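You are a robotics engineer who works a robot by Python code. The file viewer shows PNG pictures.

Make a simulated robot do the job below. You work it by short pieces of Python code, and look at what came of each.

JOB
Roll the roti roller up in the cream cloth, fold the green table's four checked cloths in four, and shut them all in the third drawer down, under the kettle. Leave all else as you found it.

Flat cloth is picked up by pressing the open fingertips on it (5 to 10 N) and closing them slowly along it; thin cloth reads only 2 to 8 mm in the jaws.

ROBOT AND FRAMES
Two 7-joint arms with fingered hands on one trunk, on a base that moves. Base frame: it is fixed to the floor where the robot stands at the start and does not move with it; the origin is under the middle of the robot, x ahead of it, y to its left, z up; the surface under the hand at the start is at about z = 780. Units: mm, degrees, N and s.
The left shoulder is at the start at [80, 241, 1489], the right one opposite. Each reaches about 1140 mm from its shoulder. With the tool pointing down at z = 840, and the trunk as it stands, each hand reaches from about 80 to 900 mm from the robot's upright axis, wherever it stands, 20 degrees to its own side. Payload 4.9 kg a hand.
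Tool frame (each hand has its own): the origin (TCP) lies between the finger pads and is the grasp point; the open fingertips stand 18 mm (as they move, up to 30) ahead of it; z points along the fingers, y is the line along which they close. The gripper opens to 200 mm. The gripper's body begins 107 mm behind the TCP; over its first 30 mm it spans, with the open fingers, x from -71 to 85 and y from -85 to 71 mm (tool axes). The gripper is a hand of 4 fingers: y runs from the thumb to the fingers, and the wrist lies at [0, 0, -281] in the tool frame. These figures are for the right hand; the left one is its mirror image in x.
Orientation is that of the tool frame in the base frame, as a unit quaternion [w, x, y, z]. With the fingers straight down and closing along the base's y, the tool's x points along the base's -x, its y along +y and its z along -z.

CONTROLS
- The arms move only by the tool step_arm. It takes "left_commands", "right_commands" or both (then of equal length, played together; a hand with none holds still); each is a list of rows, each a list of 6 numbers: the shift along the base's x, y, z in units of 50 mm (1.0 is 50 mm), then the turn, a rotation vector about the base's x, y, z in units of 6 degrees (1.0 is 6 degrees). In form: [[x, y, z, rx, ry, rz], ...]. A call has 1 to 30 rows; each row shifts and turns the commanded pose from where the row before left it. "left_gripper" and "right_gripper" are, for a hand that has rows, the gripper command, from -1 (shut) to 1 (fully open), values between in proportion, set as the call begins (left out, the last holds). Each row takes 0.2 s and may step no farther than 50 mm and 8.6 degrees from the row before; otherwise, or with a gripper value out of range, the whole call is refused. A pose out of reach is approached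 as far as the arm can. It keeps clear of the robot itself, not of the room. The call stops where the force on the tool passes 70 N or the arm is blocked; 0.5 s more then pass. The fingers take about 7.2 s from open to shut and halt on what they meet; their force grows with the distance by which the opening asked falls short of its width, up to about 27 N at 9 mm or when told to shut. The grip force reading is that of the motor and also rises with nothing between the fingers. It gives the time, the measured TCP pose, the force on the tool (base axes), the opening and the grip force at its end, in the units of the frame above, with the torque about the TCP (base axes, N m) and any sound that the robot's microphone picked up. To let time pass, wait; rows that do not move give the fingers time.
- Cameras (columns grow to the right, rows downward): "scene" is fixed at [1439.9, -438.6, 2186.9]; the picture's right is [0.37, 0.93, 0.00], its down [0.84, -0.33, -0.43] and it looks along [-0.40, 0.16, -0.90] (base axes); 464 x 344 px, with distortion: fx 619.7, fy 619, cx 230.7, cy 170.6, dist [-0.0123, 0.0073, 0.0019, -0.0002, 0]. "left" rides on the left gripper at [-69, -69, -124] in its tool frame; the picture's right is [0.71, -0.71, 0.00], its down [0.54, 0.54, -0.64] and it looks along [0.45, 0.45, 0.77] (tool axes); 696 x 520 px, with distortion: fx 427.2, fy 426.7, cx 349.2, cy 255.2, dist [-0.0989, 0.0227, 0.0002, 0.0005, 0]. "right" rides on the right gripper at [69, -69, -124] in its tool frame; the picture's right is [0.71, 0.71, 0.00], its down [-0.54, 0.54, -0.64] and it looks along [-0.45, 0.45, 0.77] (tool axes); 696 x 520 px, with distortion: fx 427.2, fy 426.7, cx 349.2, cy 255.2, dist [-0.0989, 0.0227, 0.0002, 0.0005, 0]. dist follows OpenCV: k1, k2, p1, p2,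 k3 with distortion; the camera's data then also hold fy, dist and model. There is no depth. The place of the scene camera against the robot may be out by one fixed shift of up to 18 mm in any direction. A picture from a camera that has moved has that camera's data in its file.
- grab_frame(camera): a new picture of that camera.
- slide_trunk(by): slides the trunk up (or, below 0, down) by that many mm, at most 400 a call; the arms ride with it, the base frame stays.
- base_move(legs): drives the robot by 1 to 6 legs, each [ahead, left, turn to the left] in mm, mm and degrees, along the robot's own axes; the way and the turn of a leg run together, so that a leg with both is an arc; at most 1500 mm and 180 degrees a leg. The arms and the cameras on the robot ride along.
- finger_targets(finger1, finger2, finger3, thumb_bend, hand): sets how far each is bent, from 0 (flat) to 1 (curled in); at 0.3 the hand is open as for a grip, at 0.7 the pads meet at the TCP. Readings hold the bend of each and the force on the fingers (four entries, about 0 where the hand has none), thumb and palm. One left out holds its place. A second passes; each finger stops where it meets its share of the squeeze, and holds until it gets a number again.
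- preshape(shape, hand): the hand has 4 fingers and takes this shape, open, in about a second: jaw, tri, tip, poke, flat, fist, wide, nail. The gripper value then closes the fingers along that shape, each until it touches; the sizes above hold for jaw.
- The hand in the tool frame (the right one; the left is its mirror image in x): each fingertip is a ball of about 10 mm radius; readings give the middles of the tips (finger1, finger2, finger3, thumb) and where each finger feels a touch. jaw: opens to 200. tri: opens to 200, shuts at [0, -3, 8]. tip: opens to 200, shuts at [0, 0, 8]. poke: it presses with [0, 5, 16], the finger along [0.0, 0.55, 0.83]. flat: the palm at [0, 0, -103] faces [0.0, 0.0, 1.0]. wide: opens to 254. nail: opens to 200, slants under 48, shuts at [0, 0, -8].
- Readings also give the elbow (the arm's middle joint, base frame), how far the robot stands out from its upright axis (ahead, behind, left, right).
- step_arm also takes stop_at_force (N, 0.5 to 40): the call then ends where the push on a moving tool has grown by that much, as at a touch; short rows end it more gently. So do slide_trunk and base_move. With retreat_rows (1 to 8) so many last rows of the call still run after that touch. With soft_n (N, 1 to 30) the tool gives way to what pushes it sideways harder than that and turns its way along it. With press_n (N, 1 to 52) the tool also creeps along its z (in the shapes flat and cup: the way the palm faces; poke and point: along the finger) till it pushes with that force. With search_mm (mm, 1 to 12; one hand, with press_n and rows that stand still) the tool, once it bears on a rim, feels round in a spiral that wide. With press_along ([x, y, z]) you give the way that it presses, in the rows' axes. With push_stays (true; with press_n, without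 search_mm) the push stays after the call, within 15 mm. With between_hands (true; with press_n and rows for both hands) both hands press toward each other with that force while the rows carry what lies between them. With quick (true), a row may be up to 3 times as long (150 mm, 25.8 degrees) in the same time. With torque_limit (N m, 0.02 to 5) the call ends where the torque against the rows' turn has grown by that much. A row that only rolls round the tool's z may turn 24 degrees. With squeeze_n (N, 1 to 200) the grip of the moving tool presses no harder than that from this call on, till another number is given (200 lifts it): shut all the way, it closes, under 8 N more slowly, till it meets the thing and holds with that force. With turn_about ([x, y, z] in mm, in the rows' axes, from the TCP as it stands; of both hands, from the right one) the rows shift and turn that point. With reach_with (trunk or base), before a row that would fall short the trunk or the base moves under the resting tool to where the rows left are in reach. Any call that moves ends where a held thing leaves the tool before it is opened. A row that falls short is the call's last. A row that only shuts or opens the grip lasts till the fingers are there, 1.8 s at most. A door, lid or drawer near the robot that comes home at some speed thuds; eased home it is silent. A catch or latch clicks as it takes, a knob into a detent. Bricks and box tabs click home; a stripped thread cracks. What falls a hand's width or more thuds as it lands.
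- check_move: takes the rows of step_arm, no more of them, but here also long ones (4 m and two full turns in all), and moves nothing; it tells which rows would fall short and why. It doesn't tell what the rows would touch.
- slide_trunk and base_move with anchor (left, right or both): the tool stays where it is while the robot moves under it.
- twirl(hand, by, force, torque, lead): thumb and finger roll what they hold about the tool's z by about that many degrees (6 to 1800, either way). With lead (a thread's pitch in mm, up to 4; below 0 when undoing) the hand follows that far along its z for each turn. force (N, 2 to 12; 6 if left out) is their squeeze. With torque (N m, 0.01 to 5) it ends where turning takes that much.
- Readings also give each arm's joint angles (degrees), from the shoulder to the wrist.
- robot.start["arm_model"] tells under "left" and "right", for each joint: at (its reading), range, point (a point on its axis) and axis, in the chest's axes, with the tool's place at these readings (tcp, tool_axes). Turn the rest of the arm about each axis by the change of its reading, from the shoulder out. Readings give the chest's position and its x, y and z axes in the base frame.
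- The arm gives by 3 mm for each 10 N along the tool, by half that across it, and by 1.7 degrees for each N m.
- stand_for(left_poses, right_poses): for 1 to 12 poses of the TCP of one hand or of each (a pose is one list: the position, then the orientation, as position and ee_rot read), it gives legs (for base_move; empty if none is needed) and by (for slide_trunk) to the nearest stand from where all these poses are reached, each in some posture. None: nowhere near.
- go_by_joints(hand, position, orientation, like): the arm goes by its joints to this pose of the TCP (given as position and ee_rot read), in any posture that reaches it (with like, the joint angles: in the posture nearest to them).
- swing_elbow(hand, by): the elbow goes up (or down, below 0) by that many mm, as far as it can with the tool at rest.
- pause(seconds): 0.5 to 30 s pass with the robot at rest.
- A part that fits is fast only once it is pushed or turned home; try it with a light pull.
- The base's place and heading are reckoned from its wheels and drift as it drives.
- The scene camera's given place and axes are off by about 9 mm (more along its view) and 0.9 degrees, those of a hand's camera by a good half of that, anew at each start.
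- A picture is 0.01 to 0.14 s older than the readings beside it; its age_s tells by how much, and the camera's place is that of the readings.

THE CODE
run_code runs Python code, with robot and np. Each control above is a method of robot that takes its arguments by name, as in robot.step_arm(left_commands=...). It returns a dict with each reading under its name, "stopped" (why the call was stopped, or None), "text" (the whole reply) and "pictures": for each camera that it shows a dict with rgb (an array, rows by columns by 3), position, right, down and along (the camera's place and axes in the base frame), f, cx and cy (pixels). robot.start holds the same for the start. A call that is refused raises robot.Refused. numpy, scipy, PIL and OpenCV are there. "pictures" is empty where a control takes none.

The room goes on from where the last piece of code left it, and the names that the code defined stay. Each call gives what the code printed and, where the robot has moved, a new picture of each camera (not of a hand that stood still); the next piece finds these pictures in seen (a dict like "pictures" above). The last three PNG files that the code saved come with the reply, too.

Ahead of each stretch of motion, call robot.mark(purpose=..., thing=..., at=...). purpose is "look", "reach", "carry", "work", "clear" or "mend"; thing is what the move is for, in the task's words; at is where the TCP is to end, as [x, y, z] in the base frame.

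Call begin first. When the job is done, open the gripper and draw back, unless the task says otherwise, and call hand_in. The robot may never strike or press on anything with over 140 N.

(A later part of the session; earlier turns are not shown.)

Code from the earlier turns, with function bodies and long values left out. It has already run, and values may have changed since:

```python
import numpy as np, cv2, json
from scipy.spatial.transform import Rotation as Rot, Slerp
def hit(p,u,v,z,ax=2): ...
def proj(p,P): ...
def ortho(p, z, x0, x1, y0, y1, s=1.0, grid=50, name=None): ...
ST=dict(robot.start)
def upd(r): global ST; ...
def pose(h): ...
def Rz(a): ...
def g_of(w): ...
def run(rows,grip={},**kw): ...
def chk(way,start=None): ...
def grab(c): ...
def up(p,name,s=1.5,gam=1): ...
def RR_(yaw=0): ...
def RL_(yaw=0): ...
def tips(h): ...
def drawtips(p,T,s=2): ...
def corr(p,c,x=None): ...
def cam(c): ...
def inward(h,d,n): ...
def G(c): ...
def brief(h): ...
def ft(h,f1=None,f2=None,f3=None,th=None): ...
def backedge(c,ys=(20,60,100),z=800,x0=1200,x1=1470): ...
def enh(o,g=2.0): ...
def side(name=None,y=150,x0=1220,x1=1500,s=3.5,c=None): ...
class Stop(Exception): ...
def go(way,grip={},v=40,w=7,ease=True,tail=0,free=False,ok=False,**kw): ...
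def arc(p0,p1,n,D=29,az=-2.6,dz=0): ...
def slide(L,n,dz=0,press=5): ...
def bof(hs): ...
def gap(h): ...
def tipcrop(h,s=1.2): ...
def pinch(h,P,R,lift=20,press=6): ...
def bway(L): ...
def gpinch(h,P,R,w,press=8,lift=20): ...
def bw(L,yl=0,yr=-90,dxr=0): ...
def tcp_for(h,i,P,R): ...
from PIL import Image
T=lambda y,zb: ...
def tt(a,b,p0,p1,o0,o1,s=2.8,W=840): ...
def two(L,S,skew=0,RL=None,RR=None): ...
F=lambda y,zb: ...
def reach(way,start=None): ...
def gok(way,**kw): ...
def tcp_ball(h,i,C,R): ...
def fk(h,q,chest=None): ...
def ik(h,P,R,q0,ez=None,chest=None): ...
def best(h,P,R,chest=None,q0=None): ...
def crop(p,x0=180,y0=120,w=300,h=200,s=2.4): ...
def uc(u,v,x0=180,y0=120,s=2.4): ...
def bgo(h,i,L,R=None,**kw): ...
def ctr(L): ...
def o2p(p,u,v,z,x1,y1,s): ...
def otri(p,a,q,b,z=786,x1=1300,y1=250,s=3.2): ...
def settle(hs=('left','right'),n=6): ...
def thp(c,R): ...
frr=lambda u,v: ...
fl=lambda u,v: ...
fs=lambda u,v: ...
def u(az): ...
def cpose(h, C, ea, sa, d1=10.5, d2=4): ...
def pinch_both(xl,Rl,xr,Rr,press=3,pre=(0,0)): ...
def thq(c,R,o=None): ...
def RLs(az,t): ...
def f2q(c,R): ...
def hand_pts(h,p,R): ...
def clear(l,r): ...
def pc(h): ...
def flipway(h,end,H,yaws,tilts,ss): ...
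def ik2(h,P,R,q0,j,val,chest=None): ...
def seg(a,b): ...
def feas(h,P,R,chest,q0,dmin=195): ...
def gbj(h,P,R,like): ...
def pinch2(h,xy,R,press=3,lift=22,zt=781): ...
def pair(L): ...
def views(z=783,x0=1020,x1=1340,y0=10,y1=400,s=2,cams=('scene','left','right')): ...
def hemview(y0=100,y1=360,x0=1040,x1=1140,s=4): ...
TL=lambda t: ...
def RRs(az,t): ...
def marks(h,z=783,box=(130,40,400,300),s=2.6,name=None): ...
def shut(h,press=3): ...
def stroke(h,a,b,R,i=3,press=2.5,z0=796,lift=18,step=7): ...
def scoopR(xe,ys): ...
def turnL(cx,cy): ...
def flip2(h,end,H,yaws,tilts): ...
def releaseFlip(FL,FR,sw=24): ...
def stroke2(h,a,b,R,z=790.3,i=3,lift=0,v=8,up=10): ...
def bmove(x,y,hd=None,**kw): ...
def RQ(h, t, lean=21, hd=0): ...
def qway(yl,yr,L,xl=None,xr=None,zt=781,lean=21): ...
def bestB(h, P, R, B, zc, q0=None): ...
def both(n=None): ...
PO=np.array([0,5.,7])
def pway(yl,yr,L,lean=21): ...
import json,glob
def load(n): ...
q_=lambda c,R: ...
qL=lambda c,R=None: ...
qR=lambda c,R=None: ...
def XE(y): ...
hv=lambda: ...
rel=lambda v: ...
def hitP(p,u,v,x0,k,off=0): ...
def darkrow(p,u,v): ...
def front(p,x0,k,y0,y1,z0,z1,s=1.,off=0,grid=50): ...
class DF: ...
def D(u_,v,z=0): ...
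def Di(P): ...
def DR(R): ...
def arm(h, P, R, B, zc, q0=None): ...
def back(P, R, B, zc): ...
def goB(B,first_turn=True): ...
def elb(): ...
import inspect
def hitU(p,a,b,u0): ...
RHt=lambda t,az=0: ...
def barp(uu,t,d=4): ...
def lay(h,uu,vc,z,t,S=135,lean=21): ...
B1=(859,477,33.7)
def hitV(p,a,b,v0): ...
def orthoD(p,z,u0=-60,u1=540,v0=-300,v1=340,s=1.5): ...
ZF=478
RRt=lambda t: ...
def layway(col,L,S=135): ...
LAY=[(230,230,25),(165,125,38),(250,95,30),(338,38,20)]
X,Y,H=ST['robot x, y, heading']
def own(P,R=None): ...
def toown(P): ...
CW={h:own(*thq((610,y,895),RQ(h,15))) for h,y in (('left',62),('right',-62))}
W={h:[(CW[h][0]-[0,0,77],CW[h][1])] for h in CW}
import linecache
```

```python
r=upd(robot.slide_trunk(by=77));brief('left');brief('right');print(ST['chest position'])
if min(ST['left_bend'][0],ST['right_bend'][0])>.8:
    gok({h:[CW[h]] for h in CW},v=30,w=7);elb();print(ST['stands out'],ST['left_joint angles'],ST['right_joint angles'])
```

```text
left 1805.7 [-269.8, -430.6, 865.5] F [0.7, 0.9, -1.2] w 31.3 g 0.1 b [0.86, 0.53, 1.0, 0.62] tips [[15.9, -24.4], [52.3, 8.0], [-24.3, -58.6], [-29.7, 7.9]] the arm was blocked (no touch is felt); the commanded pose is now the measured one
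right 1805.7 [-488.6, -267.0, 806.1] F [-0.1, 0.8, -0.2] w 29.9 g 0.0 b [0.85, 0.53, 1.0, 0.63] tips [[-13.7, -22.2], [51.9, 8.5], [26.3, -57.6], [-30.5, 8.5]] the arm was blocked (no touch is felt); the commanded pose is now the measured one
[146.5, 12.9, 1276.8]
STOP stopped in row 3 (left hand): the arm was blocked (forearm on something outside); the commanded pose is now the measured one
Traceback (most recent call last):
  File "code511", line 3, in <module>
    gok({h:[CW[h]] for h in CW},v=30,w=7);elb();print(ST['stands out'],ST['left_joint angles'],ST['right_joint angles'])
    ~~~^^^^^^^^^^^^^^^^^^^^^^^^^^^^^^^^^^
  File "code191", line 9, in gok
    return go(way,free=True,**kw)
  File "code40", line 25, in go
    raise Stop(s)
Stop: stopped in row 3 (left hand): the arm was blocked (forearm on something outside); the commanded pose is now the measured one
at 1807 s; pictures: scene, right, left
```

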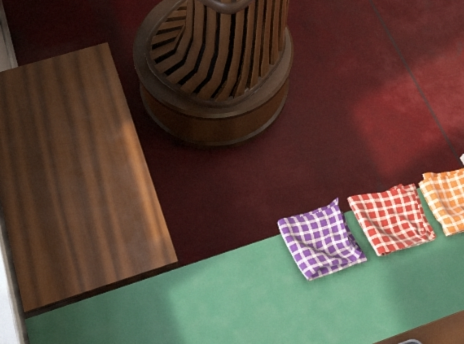

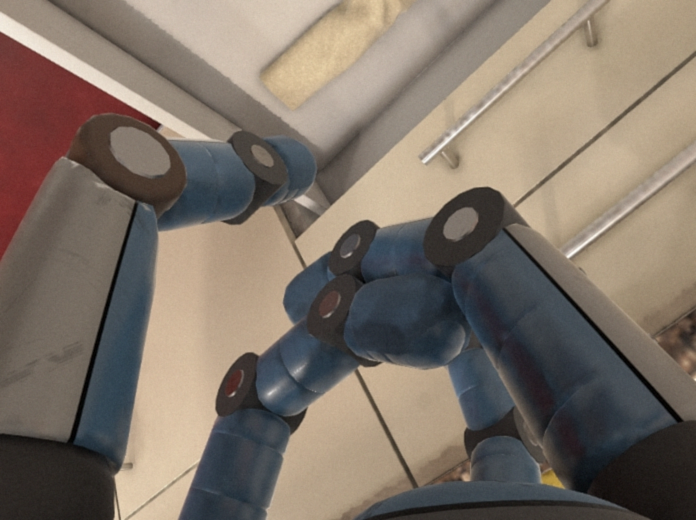

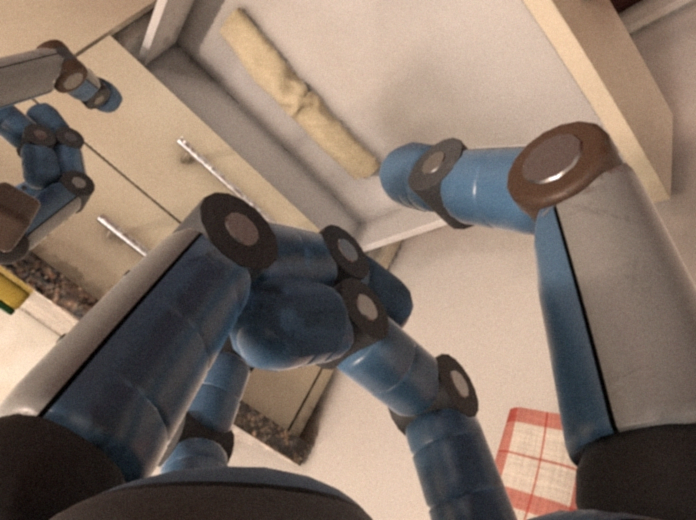

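```python
print(ST['text'][:2500]);elb()
p_,R_,pts=fk('left',ST['left_joint angles']);print(np.round([Di(x) for x in pts]))
# which earlier pictures show that spot of the wall?
import os
T=D(980,-250,1130)
cand=[]
for f in glob.glob('pics/*.json'):
    n=os.path.basename(f)[:-5]
    if 'scene' in n: continue
    try: j=json.load(open(f))
    except Exception: continue
    if 'position' not in j: continue
    v=T-np.array(j['position']);c=np.array([j['right'],j['down'],j['along']])@v
    if c[2]>0 and abs(c[0]/c[2])<.85 and abs(c[1]/c[2])<.62: cand.append((int(n.split('_')[0]),n,np.round(c[:2]/c[2]*427+[349,255]),round(c[2])))
print(len(cand),sorted(cand,key=lambda c:c[0])[-25:])
ps=G('scene');Image.fromarray(cv2.resize(ps['rgb'][:,:160],None,fx=3,fy=3,interpolation=cv2.INTER_CUBIC)).save('a.png')
```

```text
clock: 1806.7
left_position: [-274.8, -426.4, 867.6]
left_ee_rot: [-0.12, -0.649, 0.713, 0.236]
left_wrist_force: [0.6, 0.6, -1.1]
left_ft_torque: [-0.03, -0.18, 0.41]
left_width: 31.3
left_grasp_force: 0.0
left_shape: fingers
left_bend: [0.86, 0.53, 1.0, 0.62]
left_finger forces: [0.0, 0.0, 0.0, 0.1, 0.0, 0.0]
left_fingertips: [[15.9, -0.3, -24.4], [0.0, 52.3, 8.0], [-24.3, -0.5, -58.6], [0.4, -29.7, 7.9]]
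left_joint angles: [71.7, 68.3, -103.6, 128.8, 59.8, -63.0, 25.0]
left_elbow: [241.0, -646.0, 1103.0]
right_position: [-485.5, -265.0, 811.9]
right_ee_rot: [0.214, 0.688, -0.687, -0.094]
right_wrist_force: [0.9, 0.4, -0.8]
right_ft_torque: [0.11, 0.21, -0.12]
right_width: 31.3
right_grasp_force: 0.1
right_shape: fingers
right_bend: [0.85, 0.53, 1.0, 0.62]
right_finger forces: [0.1, 0.0, 0.0, 0.0, 0.1, 0.0]
right_fingertips: [[-15.6, -0.2, -23.3], [0.0, 51.9, 8.5], [25.5, 0.2, -58.0], [0.3, -30.5, 8.5]]
right_joint angles: [36.0, 65.3, -100.1, 110.5, 36.2, -87.6, 107.0]
right_elbow: [-444.0, 189.0, 1083.0]
left joints allow a turn about the tool's z of: [300.0, -180.0]
right joints allow a turn about the tool's z of: [110.0, -320.0]
the left forearm leant on something, up to 50 N
trunk travel left (down, up): [-295.0, 545.0]
robot x, y, heading: [151.0, 13.3, -150.3]
stands out: [760.0, 300.0, 700.0, 520.0]
chest position: [146.3, 13.4, 1276.9]
chest axes: [[-0.8694, -0.494, -0.0029], [0.494, -0.8694, 0.0003], [-0.0026, -0.0012, 1.0]]
stops so far: 2
stopped in row 3 (left hand): the arm was blocked (forearm on something outside); the commanded pose is now the measured one
elbows [ 996. -174. 1103.] [ 252.  610. 1083.] tcp [465.3   8.1 867.6] [243.5 153.9 811.9]
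[[ 928.  233. 1387.]
 [ 928.  233. 1277.]
 [ 961.  113. 1227.]
 [ 998. -175. 1102.]
 [ 862. -152. 1093.]
 [ 609.  -33. 1110.]
 [ 574.  -23. 1050.]]
16 [(187, '187_left', array([-13., 382.]), 1154), (188, '188_left', array([-13., 382.]), 1154), (191, '191_left', array([-13., 382.]), 1154), (192, '192_left', array([-13., 382.]), 1154), (194, '194_left', array([-13., 382.]), 1154), (196, '196_left', array([-13., 382.]), 1154), (197, '197_left', array([-13., 382.]), 1154), (199, '199_left', array([-13., 382.]), 1154), (201, '201_left', array([-13., 382.]), 1154), (203, '203_left', array([-13., 382.]), 1154), (205, '205_left', array([-13., 382.]), 1154), (206, '206_left', array([-13., 382.]), 1154), (208, '208_left', array([-13., 382.]), 1154), (210, '210_left', array([-13., 382.]), 1154), (1031, '1031_left', array([276., 402.]), 1330), (1033, '1033_left', array([276., 402.]), 1330)]
at 1807 s; pictures: a.png
```

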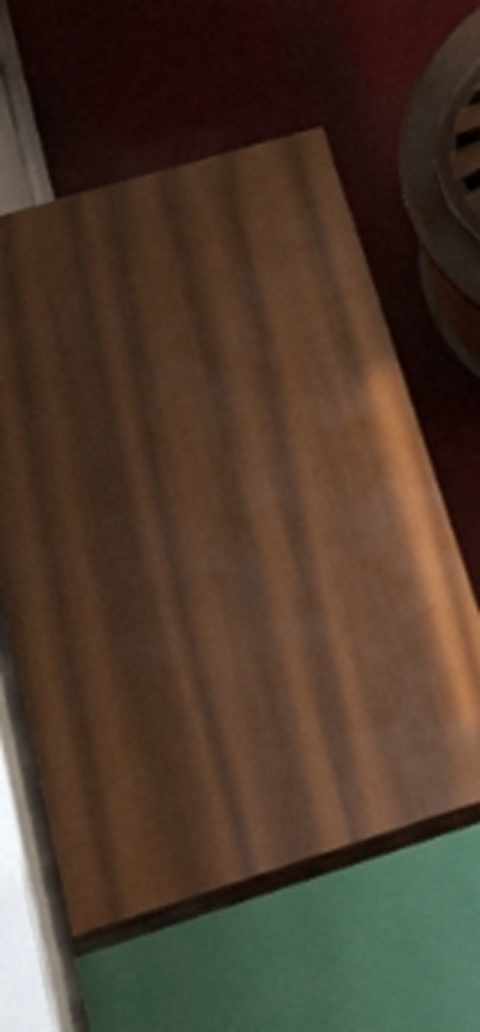

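```python
p=load('1031_left');print(np.round(p['position']),np.round(p['along'],2))
Image.fromarray(cv2.resize(p['rgb'],None,fx=1.6,fy=1.6,interpolation=cv2.INTER_CUBIC)).save('a.png')
# all pictures that see some part of the wall between u 500 and 1700, z 900..1400 (true frame: wall near y=-755)
cand={}
for f in glob.glob('pics/*.json'):
    n=os.path.basename(f)[:-5]
    if 'scene' in n: continue
    j=json.load(open(f))
    if 'position' not in j: continue
    k=0
    for x in range(-300,1100,100):
        for z in (950,1100,1250):
            v=np.array([x,-720,z])-np.array(j['position']);c=np.array([j['right'],j['down'],j['along']])@v
            k+= c[2]>0 and abs(c[0]/c[2])<.85 and abs(c[1]/c[2])<.62
    if k>3: cand[tuple(np.round(np.array(j['position'])/20))]=(k,n)
print(sorted(cand.values(),reverse=True)[:25])
```

```text
[1228.  271.  974.] [-0.5 -0.9 -0.1]
[(np.int64(42), '1031_left'), (np.int64(24), '191_left'), (np.int64(21), '120_left')]
at 1807 s; pictures: a.png
```

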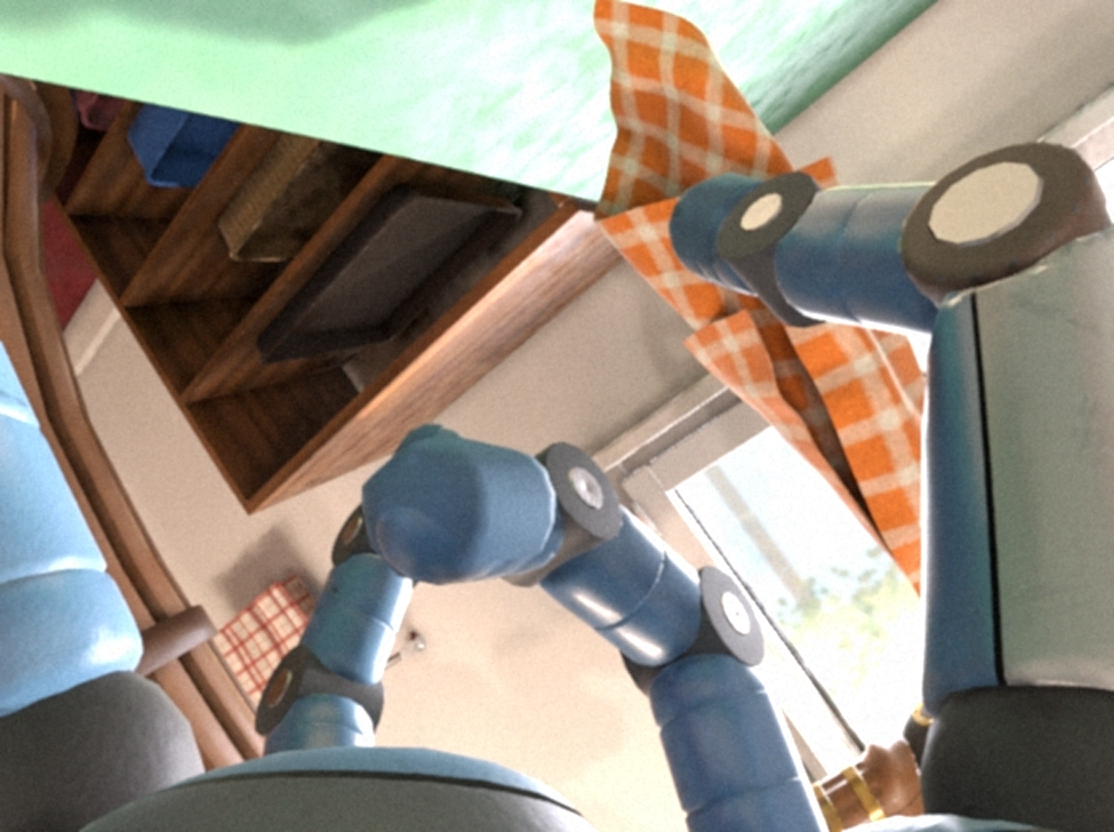

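```python
Image.fromarray(crop(p,120,340,180,150,6)).save('a.png')
for y in (-680,-720,-755): print(y,[hit(p,*uv,y,1).round() for uv in [(262,403),(258,397),(245,412),(188,360),(133,395),(383,295)]])
print('bookcase corner',hit(p,156,321,780).round())
pl=G('left')
for v0 in (-200,-230,-260): print(v0,[hitV(pl,*uv,v0).round() for uv in [(512,408),(558,413),(493,490)]])
for n in ('2552_left','2557_left'):
    q=load(n);print(n,proj(q,[D(980,-200,1150),D(500,-200,1150),D(300,-200,1150)]).round())
```

```text
-680 [array([ 209., -680., 1102.]), array([ 210., -680., 1080.]), array([ 123., -680., 1098.]), array([  39., -680.,  853.]), array([-335., -680.,  823.]), array([ 763., -680., 1035.])]
-720 [array([ 166., -720., 1107.]), array([ 167., -720., 1084.]), array([  76., -720., 1103.]), array([ -11., -720.,  848.]), array([-401., -720.,  817.]), array([ 743., -720., 1037.])]
-755 [array([ 128., -755., 1112.]), array([ 129., -755., 1088.]), array([  36., -755., 1108.]), array([ -54., -755.,  843.]), array([-459., -755.,  811.]), array([ 726., -755., 1040.])]
bookcase corner [ 424. -359.  780.]
-200 [array([ 394., -200.,  829.]), array([ 431., -200.,  830.]), array([ 398., -200.,  888.])]
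-230 [array([ 372., -230.,  815.]), array([ 412., -230.,  816.]), array([ 376., -230.,  881.])]
-260 [array([ 349., -260.,  801.]), array([ 394., -260.,  802.]), array([ 354., -260.,  874.])]
2552_left [[-690.  133.]
 [4757. 1122.]
 [ 965.  398.]]
2557_left [[ -267. -2272.]
 [ 5927. 13718.]
 [  754.  1067.]]
at 1807 s; pictures: a.png
```

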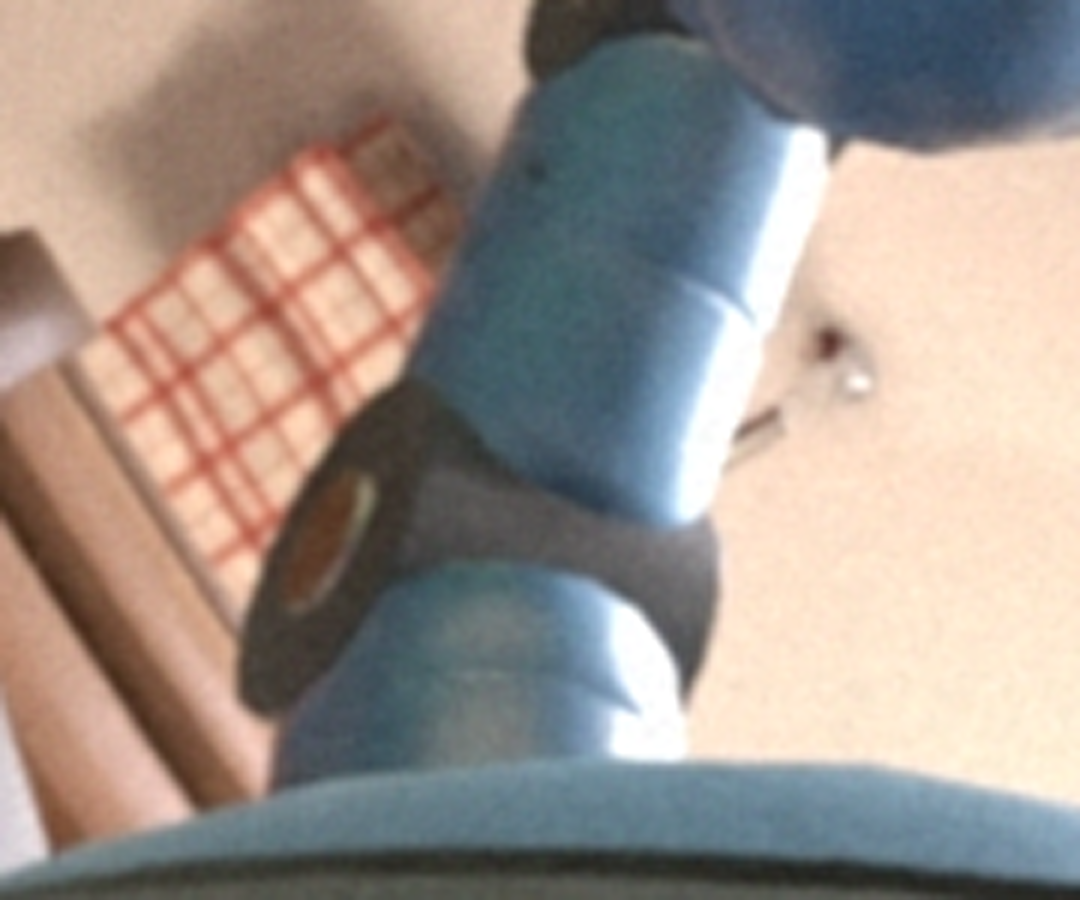

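```python
H=ST['robot x, y, heading'][2];d=(Rz(-H)*Rz(DF.a)).apply([10,130,0])
robot.mark(purpose='mend',thing='left forearm (off the towel rail)',at=[float(v) for v in pose('left')[0]+Rz(DF.a).apply([10,130,0])])
r=upd(robot.base_move(legs=[[float(d[0]),float(d[1]),0]]));print(r['stopped'],[l for l in r['text'].split('\n') if 'leant' in l]);elb()
pl=G('left');Image.fromarray(pl['rgb']).save('a.png')
for B in [(820,480,33.7),(790,520,35),(760,540,36),(740,560,38),(780,560,40),(760,600,42)]:
  for zc in (1277,):
    out=[]
    b=D(B[0],B[1]);hd=DF.a+180+B[2]
    P,R=thq((610,67,950),RQ('left',15));q,m,e,err=arm('left',b+Rz(hd).apply(P),Rz(hd)*R,B,zc,[50,67,-91,120,64,-75,66]);print(B,'carry',e)
    for col in 'LR':
      W=layway(col,LAY)
      for h in W:
        q0=[60,45,-100,90,60,-50,0] if h=='left' else [30,60,-100,90,40,-70,80];out=[]
        for P,R in W[h]:
            q,m,e,err=arm(h,P,R,B,zc,q0);q0=q;out.append((m,int(q[3]),int(e[1]) if h=='left' else int(e[0]),float(err)))
        print('  ',col,h,out)
```

```text
None ['the left forearm leant on something, up to 11 N']
elbows [1005.  -45. 1103.] [ 262.  739. 1083.] tcp [475.  135.7 867.3] [253.6 282.2 811.2]
(820, 480, 33.7) carry [ 793. -184. 1134.]
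   L left [(55, 78, -131, 0.0), (55, 57, -69, 0.0), (52, 66, -86, 0.0), (46, 67, -86, 0.0)]
   L right [(41, 90, 281, 0.0), (47, 70, 314, 0.0), (48, 74, 335, 0.0), (50, 71, 368, 0.0)]
   R left [(56, 83, -108, 0.0), (60, 62, -42, 0.0), (53, 71, -57, 0.0), (46, 72, -58, 0.0)]
   R right [(30, 101, 232, 0.0), (31, 84, 263, 0.0), (31, 87, 281, 0.0), (32, 84, 313, 0.0)]
(790, 520, 35) carry [ 778. -144. 1134.]
   L left [(55, 77, -98, 0.0), (53, 55, -36, 0.0), (54, 64, -49, 0.0), (48, 65, -48, 0.0)]
   L right [(40, 86, 260, 0.0), (49, 67, 296, 0.0), (50, 70, 317, 0.0), (53, 66, 353, 0.0)]
   R left [(55, 83, -76, 0.0), (59, 61, -11, 0.0), (54, 70, -23, 0.0), (46, 71, -23, 0.0)]
   R right [(30, 99, 203, 0.0), (30, 81, 238, 0.0), (32, 84, 257, 0.0), (33, 81, 291, 0.0)]
(760, 540, 36) carry [ 759. -124. 1134.]
   L left [(55, 78, -81, 0.0), (55, 57, -21, 0.0), (53, 65, -32, 0.0), (47, 66, -30, 0.0)]
   L right [(39, 86, 239, 0.0), (49, 66, 276, 0.0), (50, 68, 298, 0.0), (53, 64, 336, 0.0)]
   R left [(54, 85, -60, 0.0), (61, 64, 3, 0.0), (52, 72, -7, 0.0), (45, 72, -7, 0.0)]
   R right [(30, 98, 175, 0.0), (30, 81, 216, 0.0), (32, 83, 236, 0.0), (34, 79, 272, 0.0)]
(740, 560, 38) carry [ 762. -104. 1134.]
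   L left [(55, 77, -62, 0.0), (53, 55, -2, 0.0), (54, 63, -12, 0.0), (48, 64, -10, 0.0)]
   L right [(38, 85, 224, 0.0), (49, 65, 261, 0.0), (49, 67, 285, 0.0), (50, 62, 324, 0.0)]
   R left [(53, 84, -40, 0.0), (61, 63, 21, 0.0), (54, 70, 13, 0.0), (46, 71, 16, 0.0)]
   R right [(30, 98, 158, 0.0), (30, 80, 200, 0.0), (32, 82, 222, 0.0), (35, 78, 259, 0.0)]
(780, 560, 40) carry [ 826. -103. 1134.]
   L left [(58, 68, -50, 0.0), (40, 42, 21, 0.0), (52, 54, 0, 0.0), (53, 55, 0, 0.0)]
   L right [(40, 84, 247, 0.0), (50, 64, 286, 0.0), (51, 67, 308, 0.0), (54, 62, 345, 0.0)]
   R left [(54, 75, -31, 0.0), (49, 51, 37, 0.0), (60, 62, 21, 0.0), (53, 63, 22, 0.0)]
   R right [(30, 97, 188, 0.0), (30, 79, 225, 0.0), (32, 82, 245, 0.0), (34, 78, 279, 0.0)]
(760, 600, 42) carry [ 829.  -61. 1134.]
   L left [(58, 62, -10, 0.0), (29, 31, 67, 0.0), (44, 46, 43, 0.0), (45, 47, 42, 0.0)]
   L right [(40, 79, 239, 0.0), (51, 58, 284, 0.0), (52, 61, 306, 0.0), (52, 56, 344, 0.0)]
   R left [(53, 71, 7, 0.0), (43, 45, 75, 0.0), (54, 56, 59, 0.0), (56, 58, 59, 0.0)]
   R right [(30, 93, 179, 0.0), (32, 75, 221, 0.0), (34, 77, 240, 0.0), (37, 73, 277, 0.0)]
at 1809 s; pictures: scene, right, left, a.png
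```

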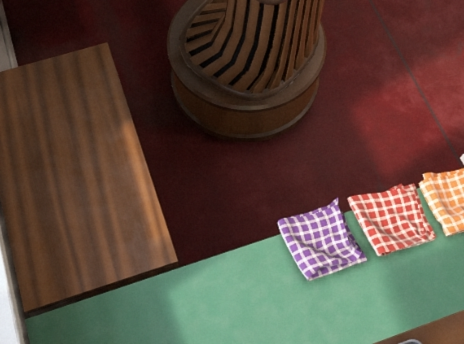

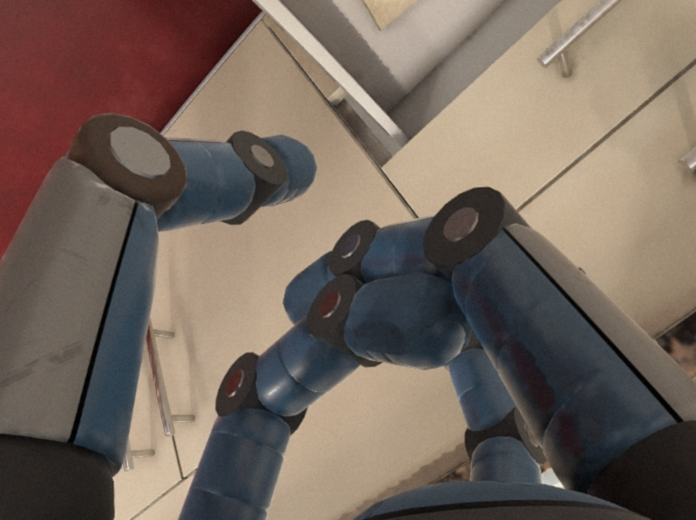

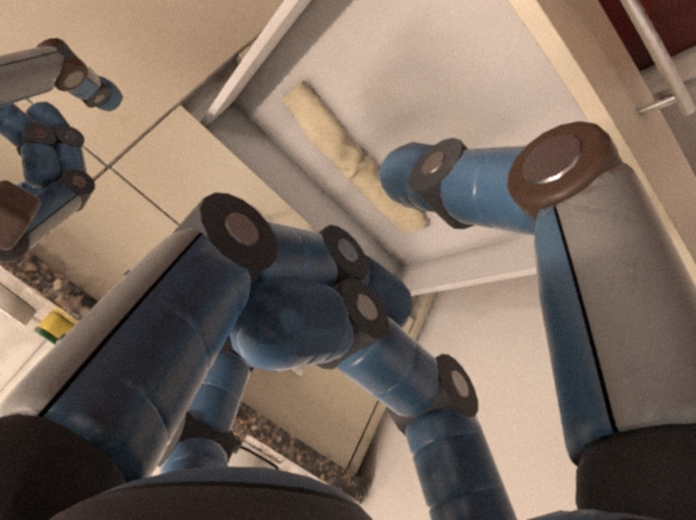

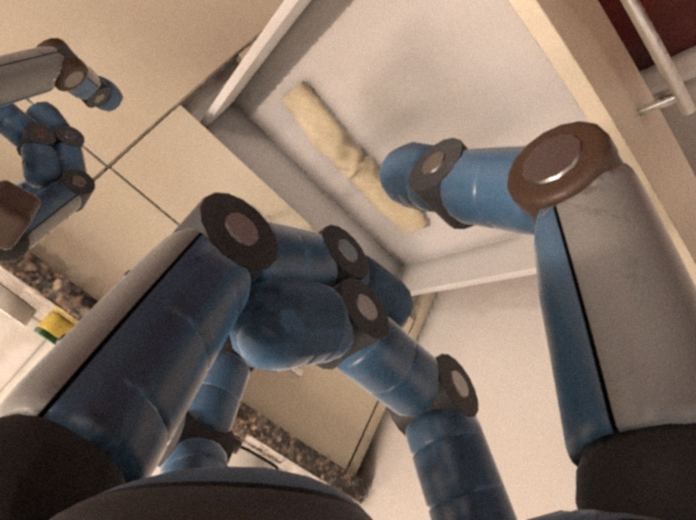

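```python
def must(r):
    upd(r);L=[l for l in r['text'].split('\n') if 'leant' in l]
    if L: print(L)
    if r['stopped']: print('STOP',r['stopped']);raise Stop(r['stopped'])
    return r
def arcs(pts):
    # pts: list of (x,y,turn): odometry places to pass, with the turn made on the way to each
    X,Y,H=ST['robot x, y, heading'];legs=[]
    for x,y,t in pts:
        d=Rz(-H).apply([x-X,y-Y,0]);a=np.radians(t)
        if abs(a)>1e-3: d=Rz(-t/2).apply(d)*(a/2)/np.sin(a/2)
        legs.append([float(d[0]),float(d[1]),float(t)]);X,Y,H=x,y,H+t
    return legs
robot.mark(purpose='reach',thing='purple checked cloth',at=[1035,-55,880])
CW={h:own(*thq((610,y,895),RQ(h,15))) for h,y in (('left',62),('right',-62))}
gok({h:[CW[h]] for h in CW},v=30,w=7);elb();print(ST['stands out'],ST['left_joint angles'],ST['right_joint angles'])
X,Y,H=ST['robot x, y, heading'];print(X,Y,H)
d1=Rz(-4.4).apply([150,-30,0]);d2=d1+Rz(-2).apply([72,-92,0])
legs=arcs([(X+d1[0],Y+d1[1],-105),(X+d2[0],Y+d2[1],-(H%360-105))]);print(legs,X+d2[0],Y+d2[1])
if Di(ST['left_elbow'])[1]>-75:
    must(robot.base_move(legs=legs));print(ST['robot x, y, heading'],ST['clock'])
```

```text
elbows [ 847.  -33. 1082.] [ 247.  848. 1138.] tcp [374.2 206.  908. ] [302.7 313.2 907.2]
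[720.0, 300.0, 610.0, 620.0] [49.8, 64.1, -89.0, 120.6, 62.4, -78.5, 64.9] [50.6, 72.5, -94.6, 120.7, 66.0, -70.0, 68.1]
168.4 146.1 -150.4
[[-175.2868491681262, -22.113007693428756, -105.0], [-37.72107077833075, -129.39026997113973, -104.6]] 384.4017278389783 10.223843365832721
[399.1, 11.7, 6.3] 1820.2
at 1820 s; pictures: scene, right, left
```

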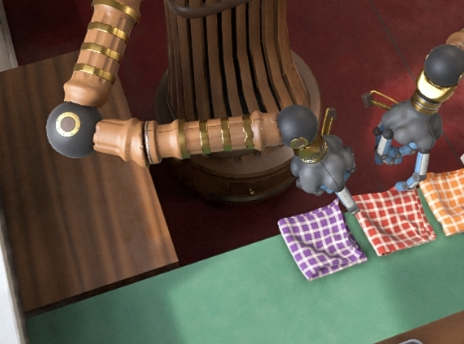

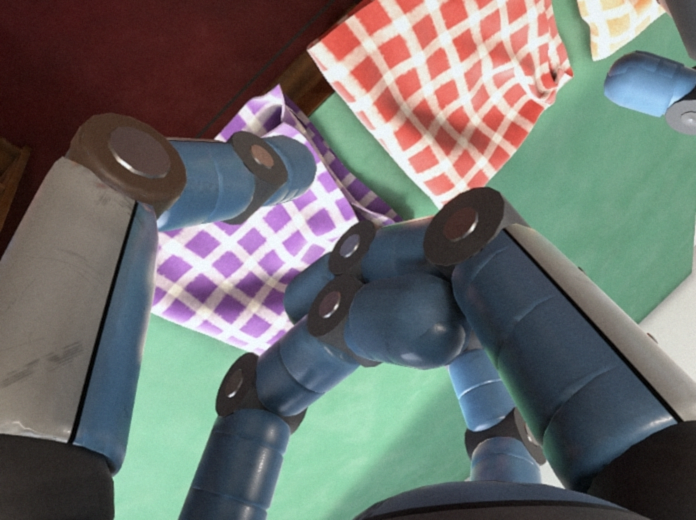

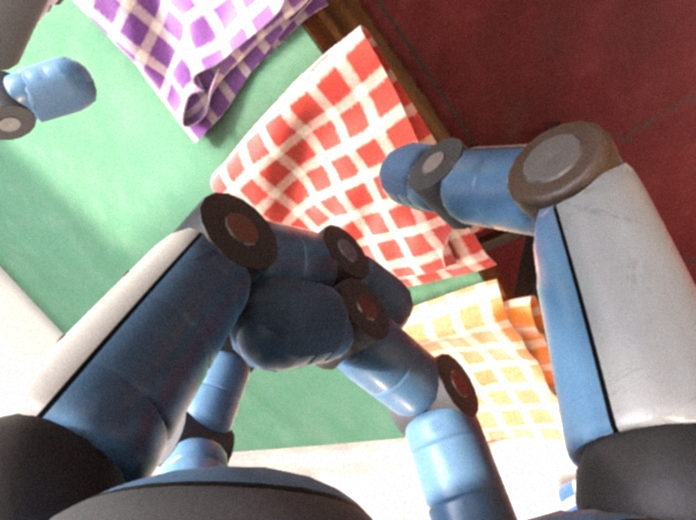

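```python
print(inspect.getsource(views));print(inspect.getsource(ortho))
P=views(z=783,x0=940,x1=1260,y0=-200,y1=320,s=2.2)
print(P if not isinstance(P,(dict,list,tuple)) else type(P))
```

```text
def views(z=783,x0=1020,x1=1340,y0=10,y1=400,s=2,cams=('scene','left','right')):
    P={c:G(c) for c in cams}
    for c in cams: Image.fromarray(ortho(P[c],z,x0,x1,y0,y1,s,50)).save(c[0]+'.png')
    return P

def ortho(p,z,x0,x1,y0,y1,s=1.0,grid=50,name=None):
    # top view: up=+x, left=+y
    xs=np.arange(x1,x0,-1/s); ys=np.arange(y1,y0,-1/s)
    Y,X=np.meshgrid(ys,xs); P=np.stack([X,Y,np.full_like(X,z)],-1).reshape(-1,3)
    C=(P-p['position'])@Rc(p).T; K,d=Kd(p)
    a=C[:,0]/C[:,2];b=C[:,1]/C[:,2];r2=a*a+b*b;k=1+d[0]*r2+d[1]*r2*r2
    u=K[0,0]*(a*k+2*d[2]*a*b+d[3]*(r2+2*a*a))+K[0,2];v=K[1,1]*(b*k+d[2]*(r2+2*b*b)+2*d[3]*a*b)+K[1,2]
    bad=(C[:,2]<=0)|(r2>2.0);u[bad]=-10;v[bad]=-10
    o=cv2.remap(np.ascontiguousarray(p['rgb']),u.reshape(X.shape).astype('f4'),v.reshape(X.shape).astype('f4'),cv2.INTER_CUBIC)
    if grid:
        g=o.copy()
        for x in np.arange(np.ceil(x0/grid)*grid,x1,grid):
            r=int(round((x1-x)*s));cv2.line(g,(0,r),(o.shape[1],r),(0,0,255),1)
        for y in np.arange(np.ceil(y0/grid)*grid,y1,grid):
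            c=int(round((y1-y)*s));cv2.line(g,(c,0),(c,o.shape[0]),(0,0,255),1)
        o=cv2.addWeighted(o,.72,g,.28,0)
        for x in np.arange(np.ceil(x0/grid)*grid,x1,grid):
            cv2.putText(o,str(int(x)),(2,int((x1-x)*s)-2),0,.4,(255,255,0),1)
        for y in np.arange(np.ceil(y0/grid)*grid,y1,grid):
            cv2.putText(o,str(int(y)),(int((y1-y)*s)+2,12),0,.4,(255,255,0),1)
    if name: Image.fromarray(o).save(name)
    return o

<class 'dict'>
at 1820 s; pictures: s.png, l.png, r.png
```

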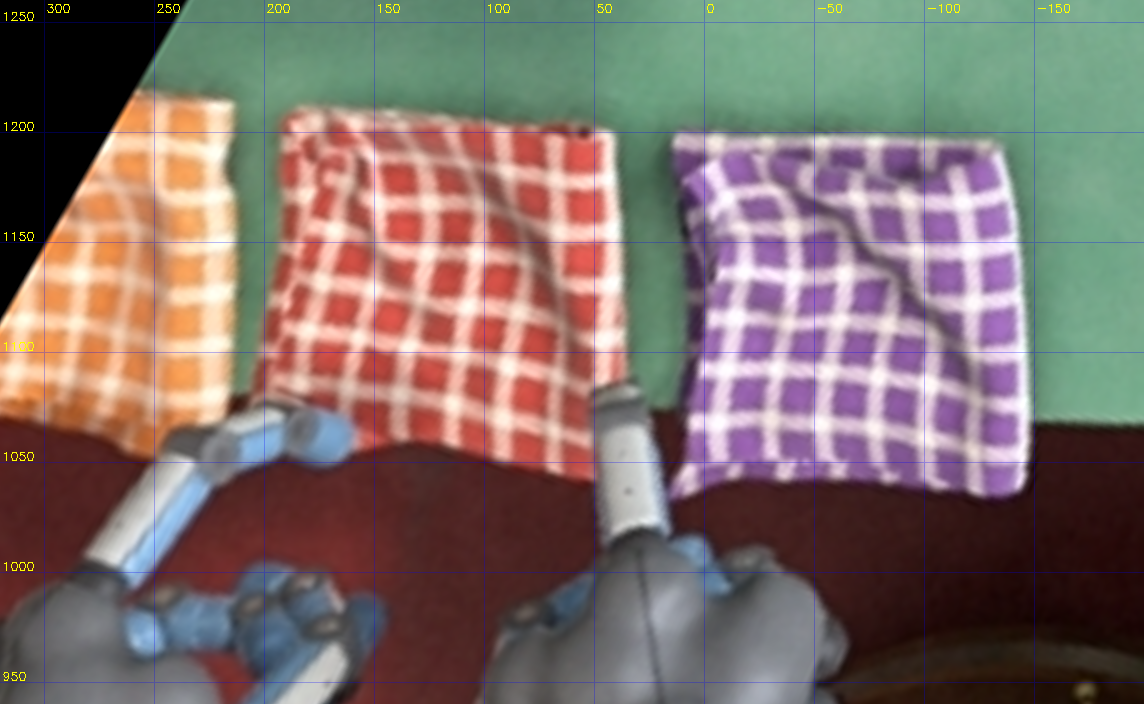

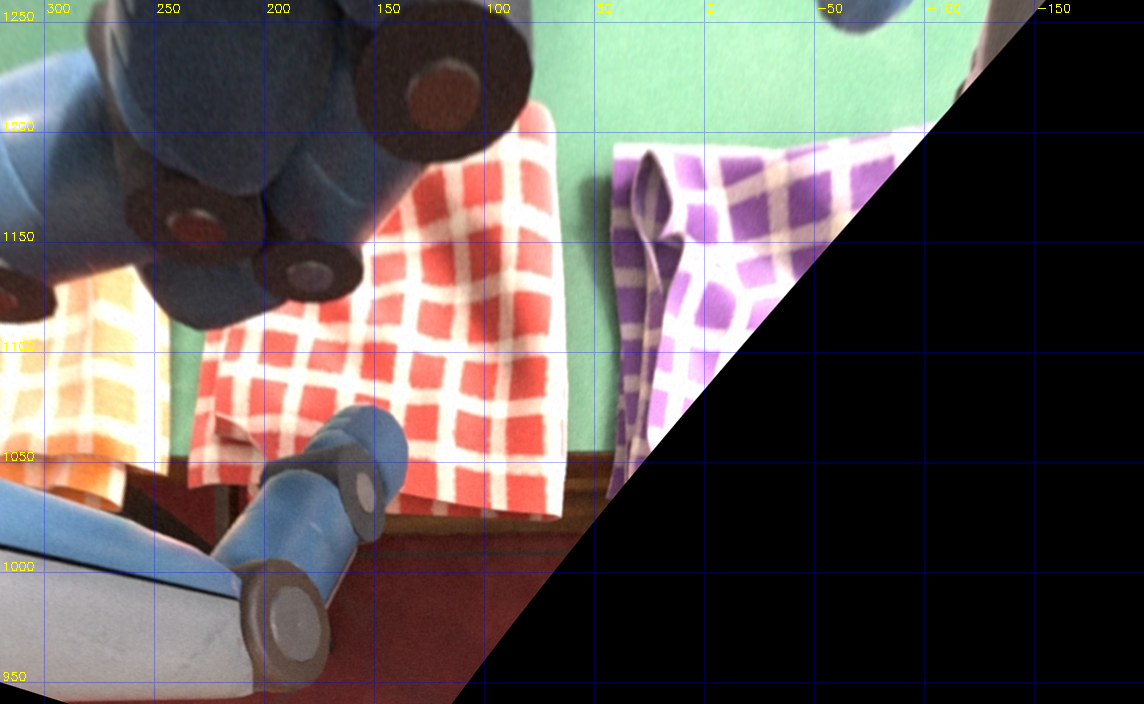

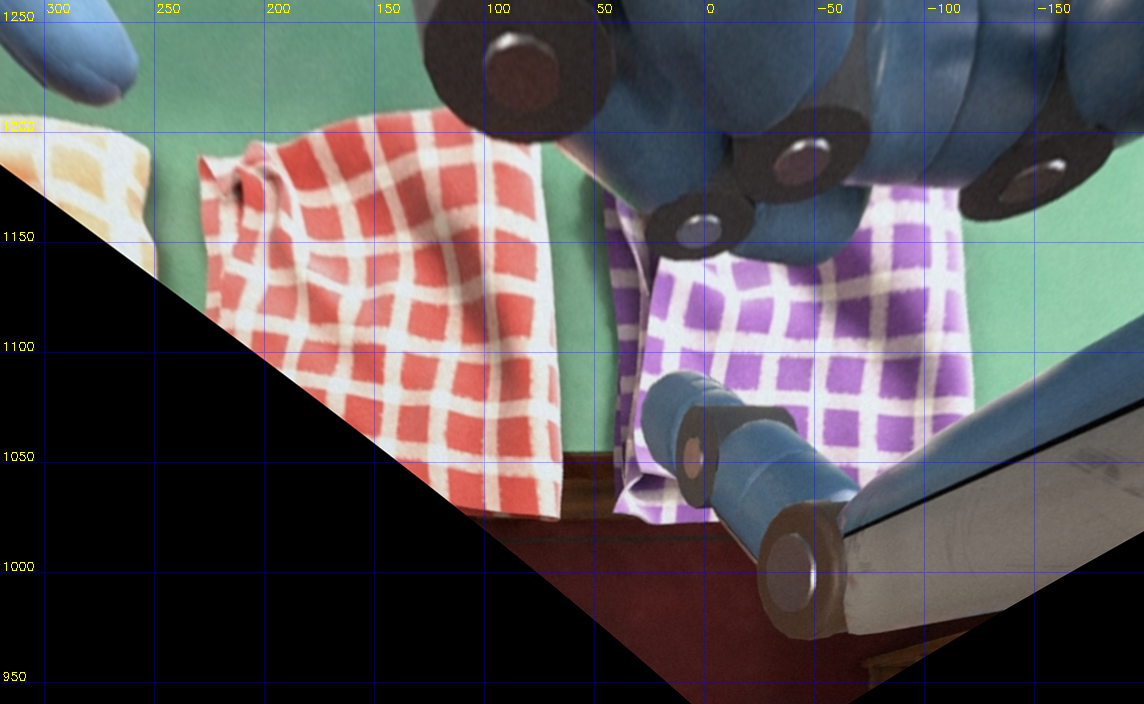

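```python
E0=[1055.7,-.005]
def XE(y): return E0[0]+E0[1]*(y-50)
yl,yr=9,-105
W=qway(yl,yr,[(-48,835,24),(-48,757,50),(-1,795,6)])
for h in W:
    q0=None
    for P_,R_ in W[h]:
        s=best(h,P_,R_,None,q0);q0=s[0];print(h,s)
robot.mark(purpose='reach',thing='purple checked cloth',at=[1030,-48,850])
gok(qway(yl,yr,[(-48,835,24)]),v=25,w=6);print(ST['left_elbow'],ST['right_elbow'])
P=views(z=781,x0=980,x1=1230,y0=-200,y1=120,s=3.2,cams=('left','right'))
Image.fromarray(both()).save('o.png')
```

```text
left (array([ 36.,  59., -94., 116.,  45., -72.,  68.]), 31, array([ 759.,  489., 1040.]), np.float64(0.0))
left (array([  48.,   47., -114.,  118.,   -0.,  -58.,   73.]), 29, array([665., 497., 958.]), np.float64(0.0))
left (array([ 26.,  57., -83.,  92.,  64., -76.,  54.]), 39, array([ 792.,  432., 1036.]), np.float64(0.0))
right (array([  70.,   69., -106.,  127.,   51.,  -61.,   65.]), 20, array([ 723., -570., 1107.]), np.float64(0.0))
right (array([  81.,   60., -129.,  128.,   -2.,  -47.,   79.]), 18, array([ 637., -570., 1035.]), np.float64(0.0))
right (array([ 60.,  66., -98., 105.,  73., -69.,  51.]), 42, array([ 780., -518., 1090.]), np.float64(0.0))
[757.0, 491.0, 1043.0] [721.0, -572.0, 1101.0]
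at 1823 s; pictures: scene, right, left, l.png, r.png, o.png
```

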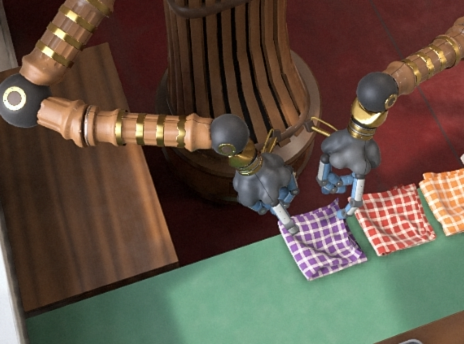

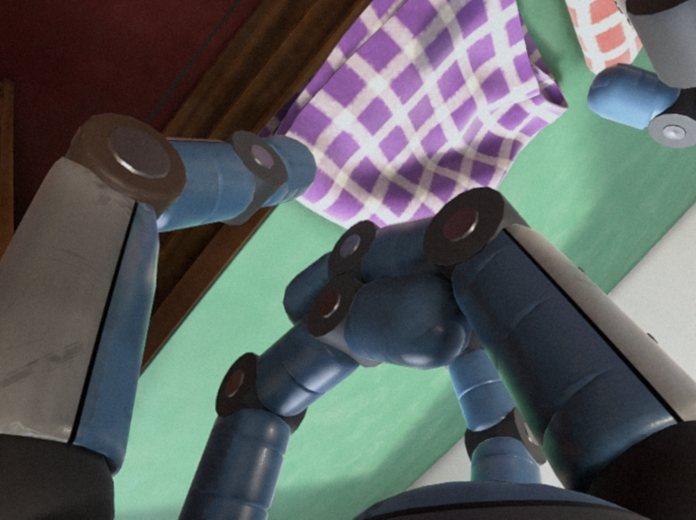

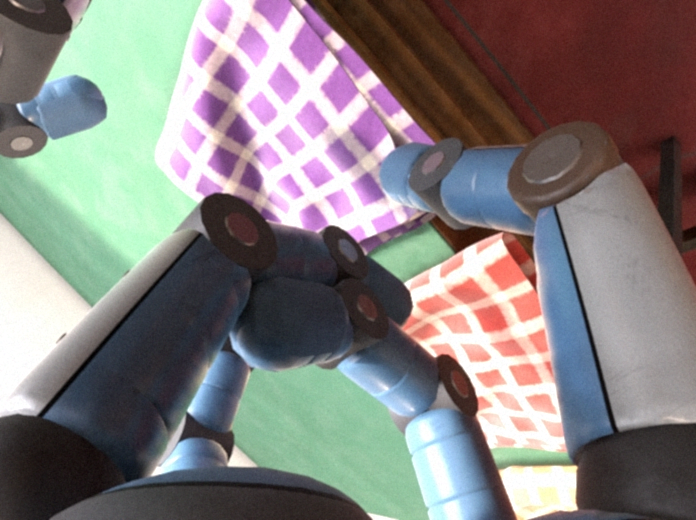

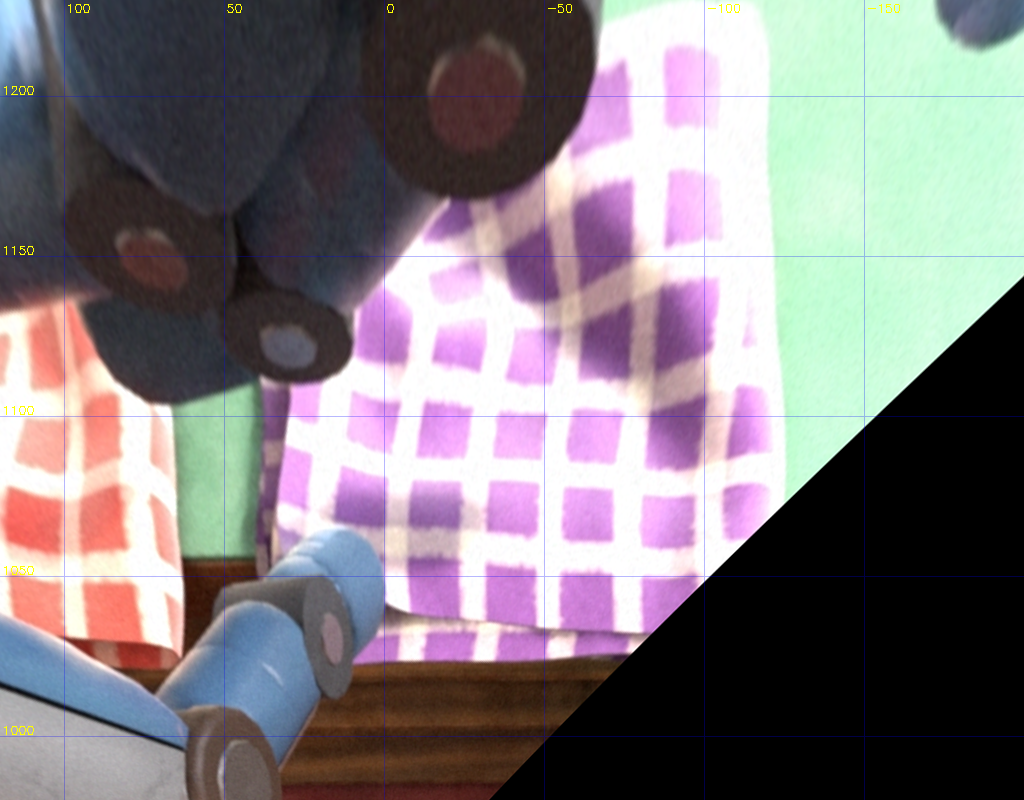

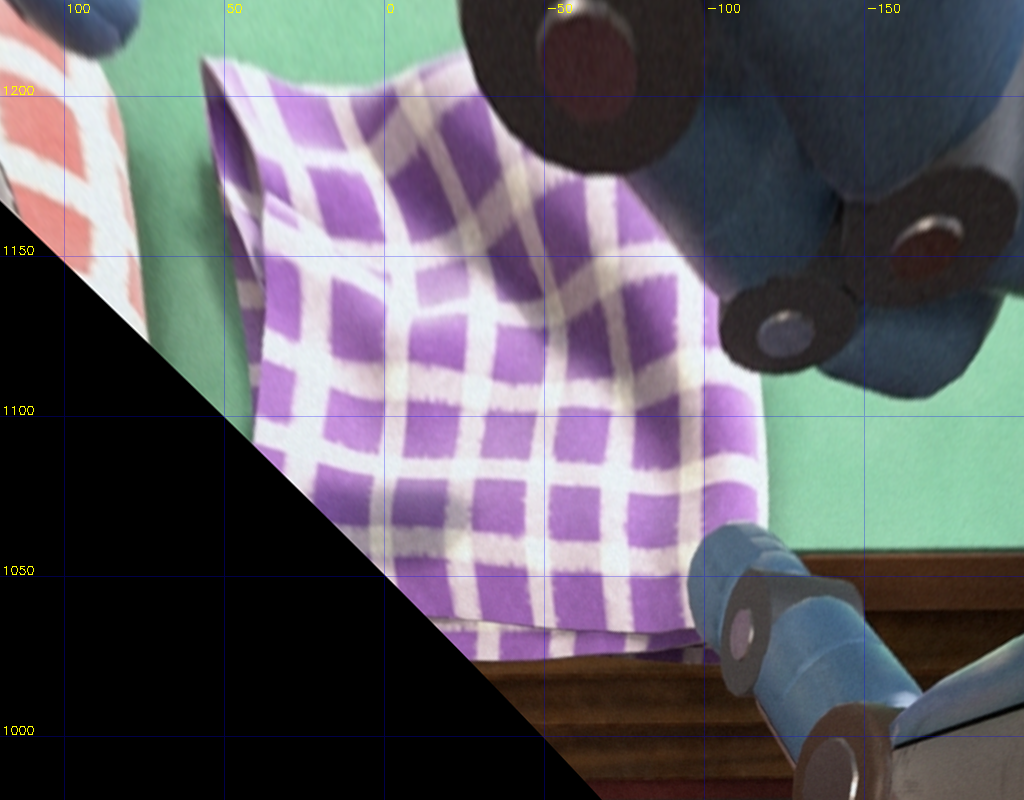

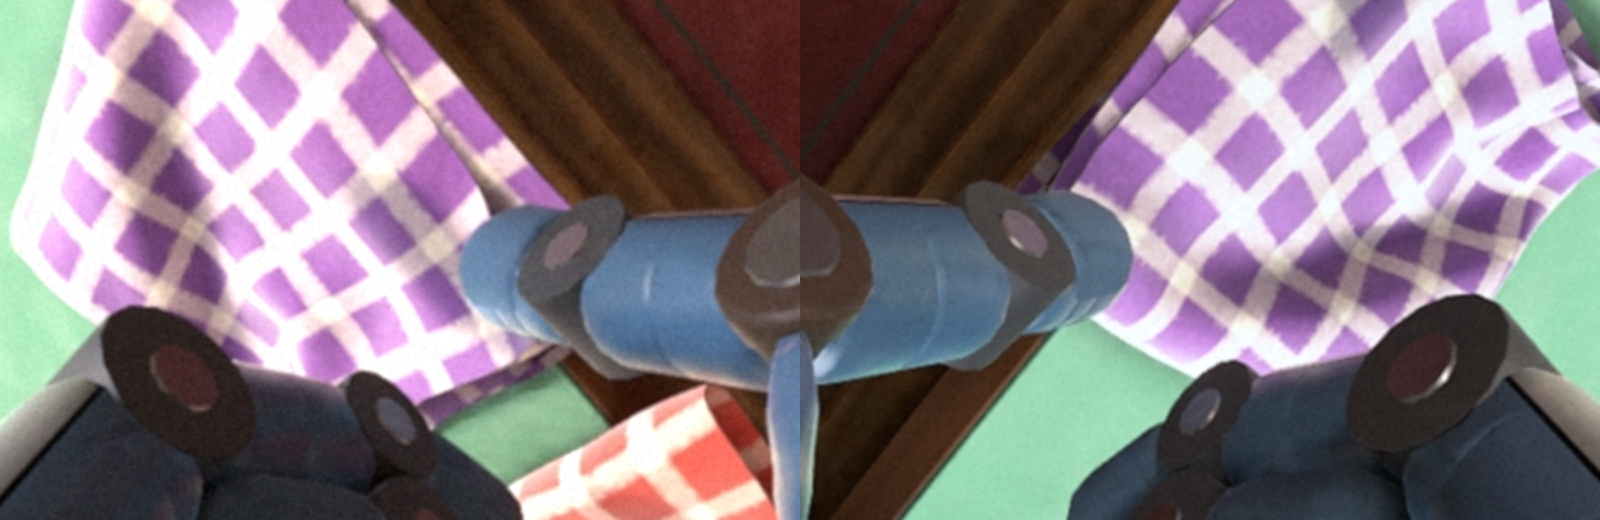

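```python
xl,xr=1055.5,1058.3
robot.mark(purpose='reach',thing='purple checked cloth',at=[1082,-48,803])
gok(qway(yl,yr,[(-52,795,44),(-48,757,50),(-25,755,50),(-10.6,757,50)],xl,xr),v=12,w=6);brief('left');brief('right');fr=[both()]
gok(qway(yl,yr,[(-10.4,781,46),(-8.5,787,38)],xl,xr),v=7,w=5);brief('left');brief('right');fr.append(both())
Image.fromarray(np.vstack(fr)).save('o.png')
```

```text
left 1825.4 [1056.0, 11.5, 782.5] F [-3.9, -1.0, 0.0] w 31.7 g 0.1 b [0.86, 0.53, 1.0, 0.62] tips [[15.9, -24.4], [52.3, 8.0], [-24.3, -58.6], [-29.7, 7.9]] 
right 1825.4 [1059.9, -107.3, 782.0] F [-0.3, 0.0, -0.4] w 31.7 g 0.1 b [0.86, 0.53, 1.0, 0.62] tips [[-15.6, -23.3], [53.6, 8.0], [25.5, -58.0], [-30.5, 8.5]] 
left 1827.9 [1064.4, 10.9, 808.6] F [0.1, 0.5, -1.3] w 31.7 g 0.1 b [0.86, 0.53, 1.0, 0.62] tips [[15.9, -24.4], [52.3, 8.0], [-24.3, -58.6], [-29.7, 7.9]] 
right 1827.9 [1066.9, -107.7, 808.5] F [-0.1, -0.7, -0.2] w 31.7 g 0.1 b [0.86, 0.53, 1.0, 0.62] tips [[-15.6, -23.3], [53.6, 8.0], [25.5, -58.0], [-30.5, 8.5]]
at 1828 s; pictures: scene, right, left, o.png
```

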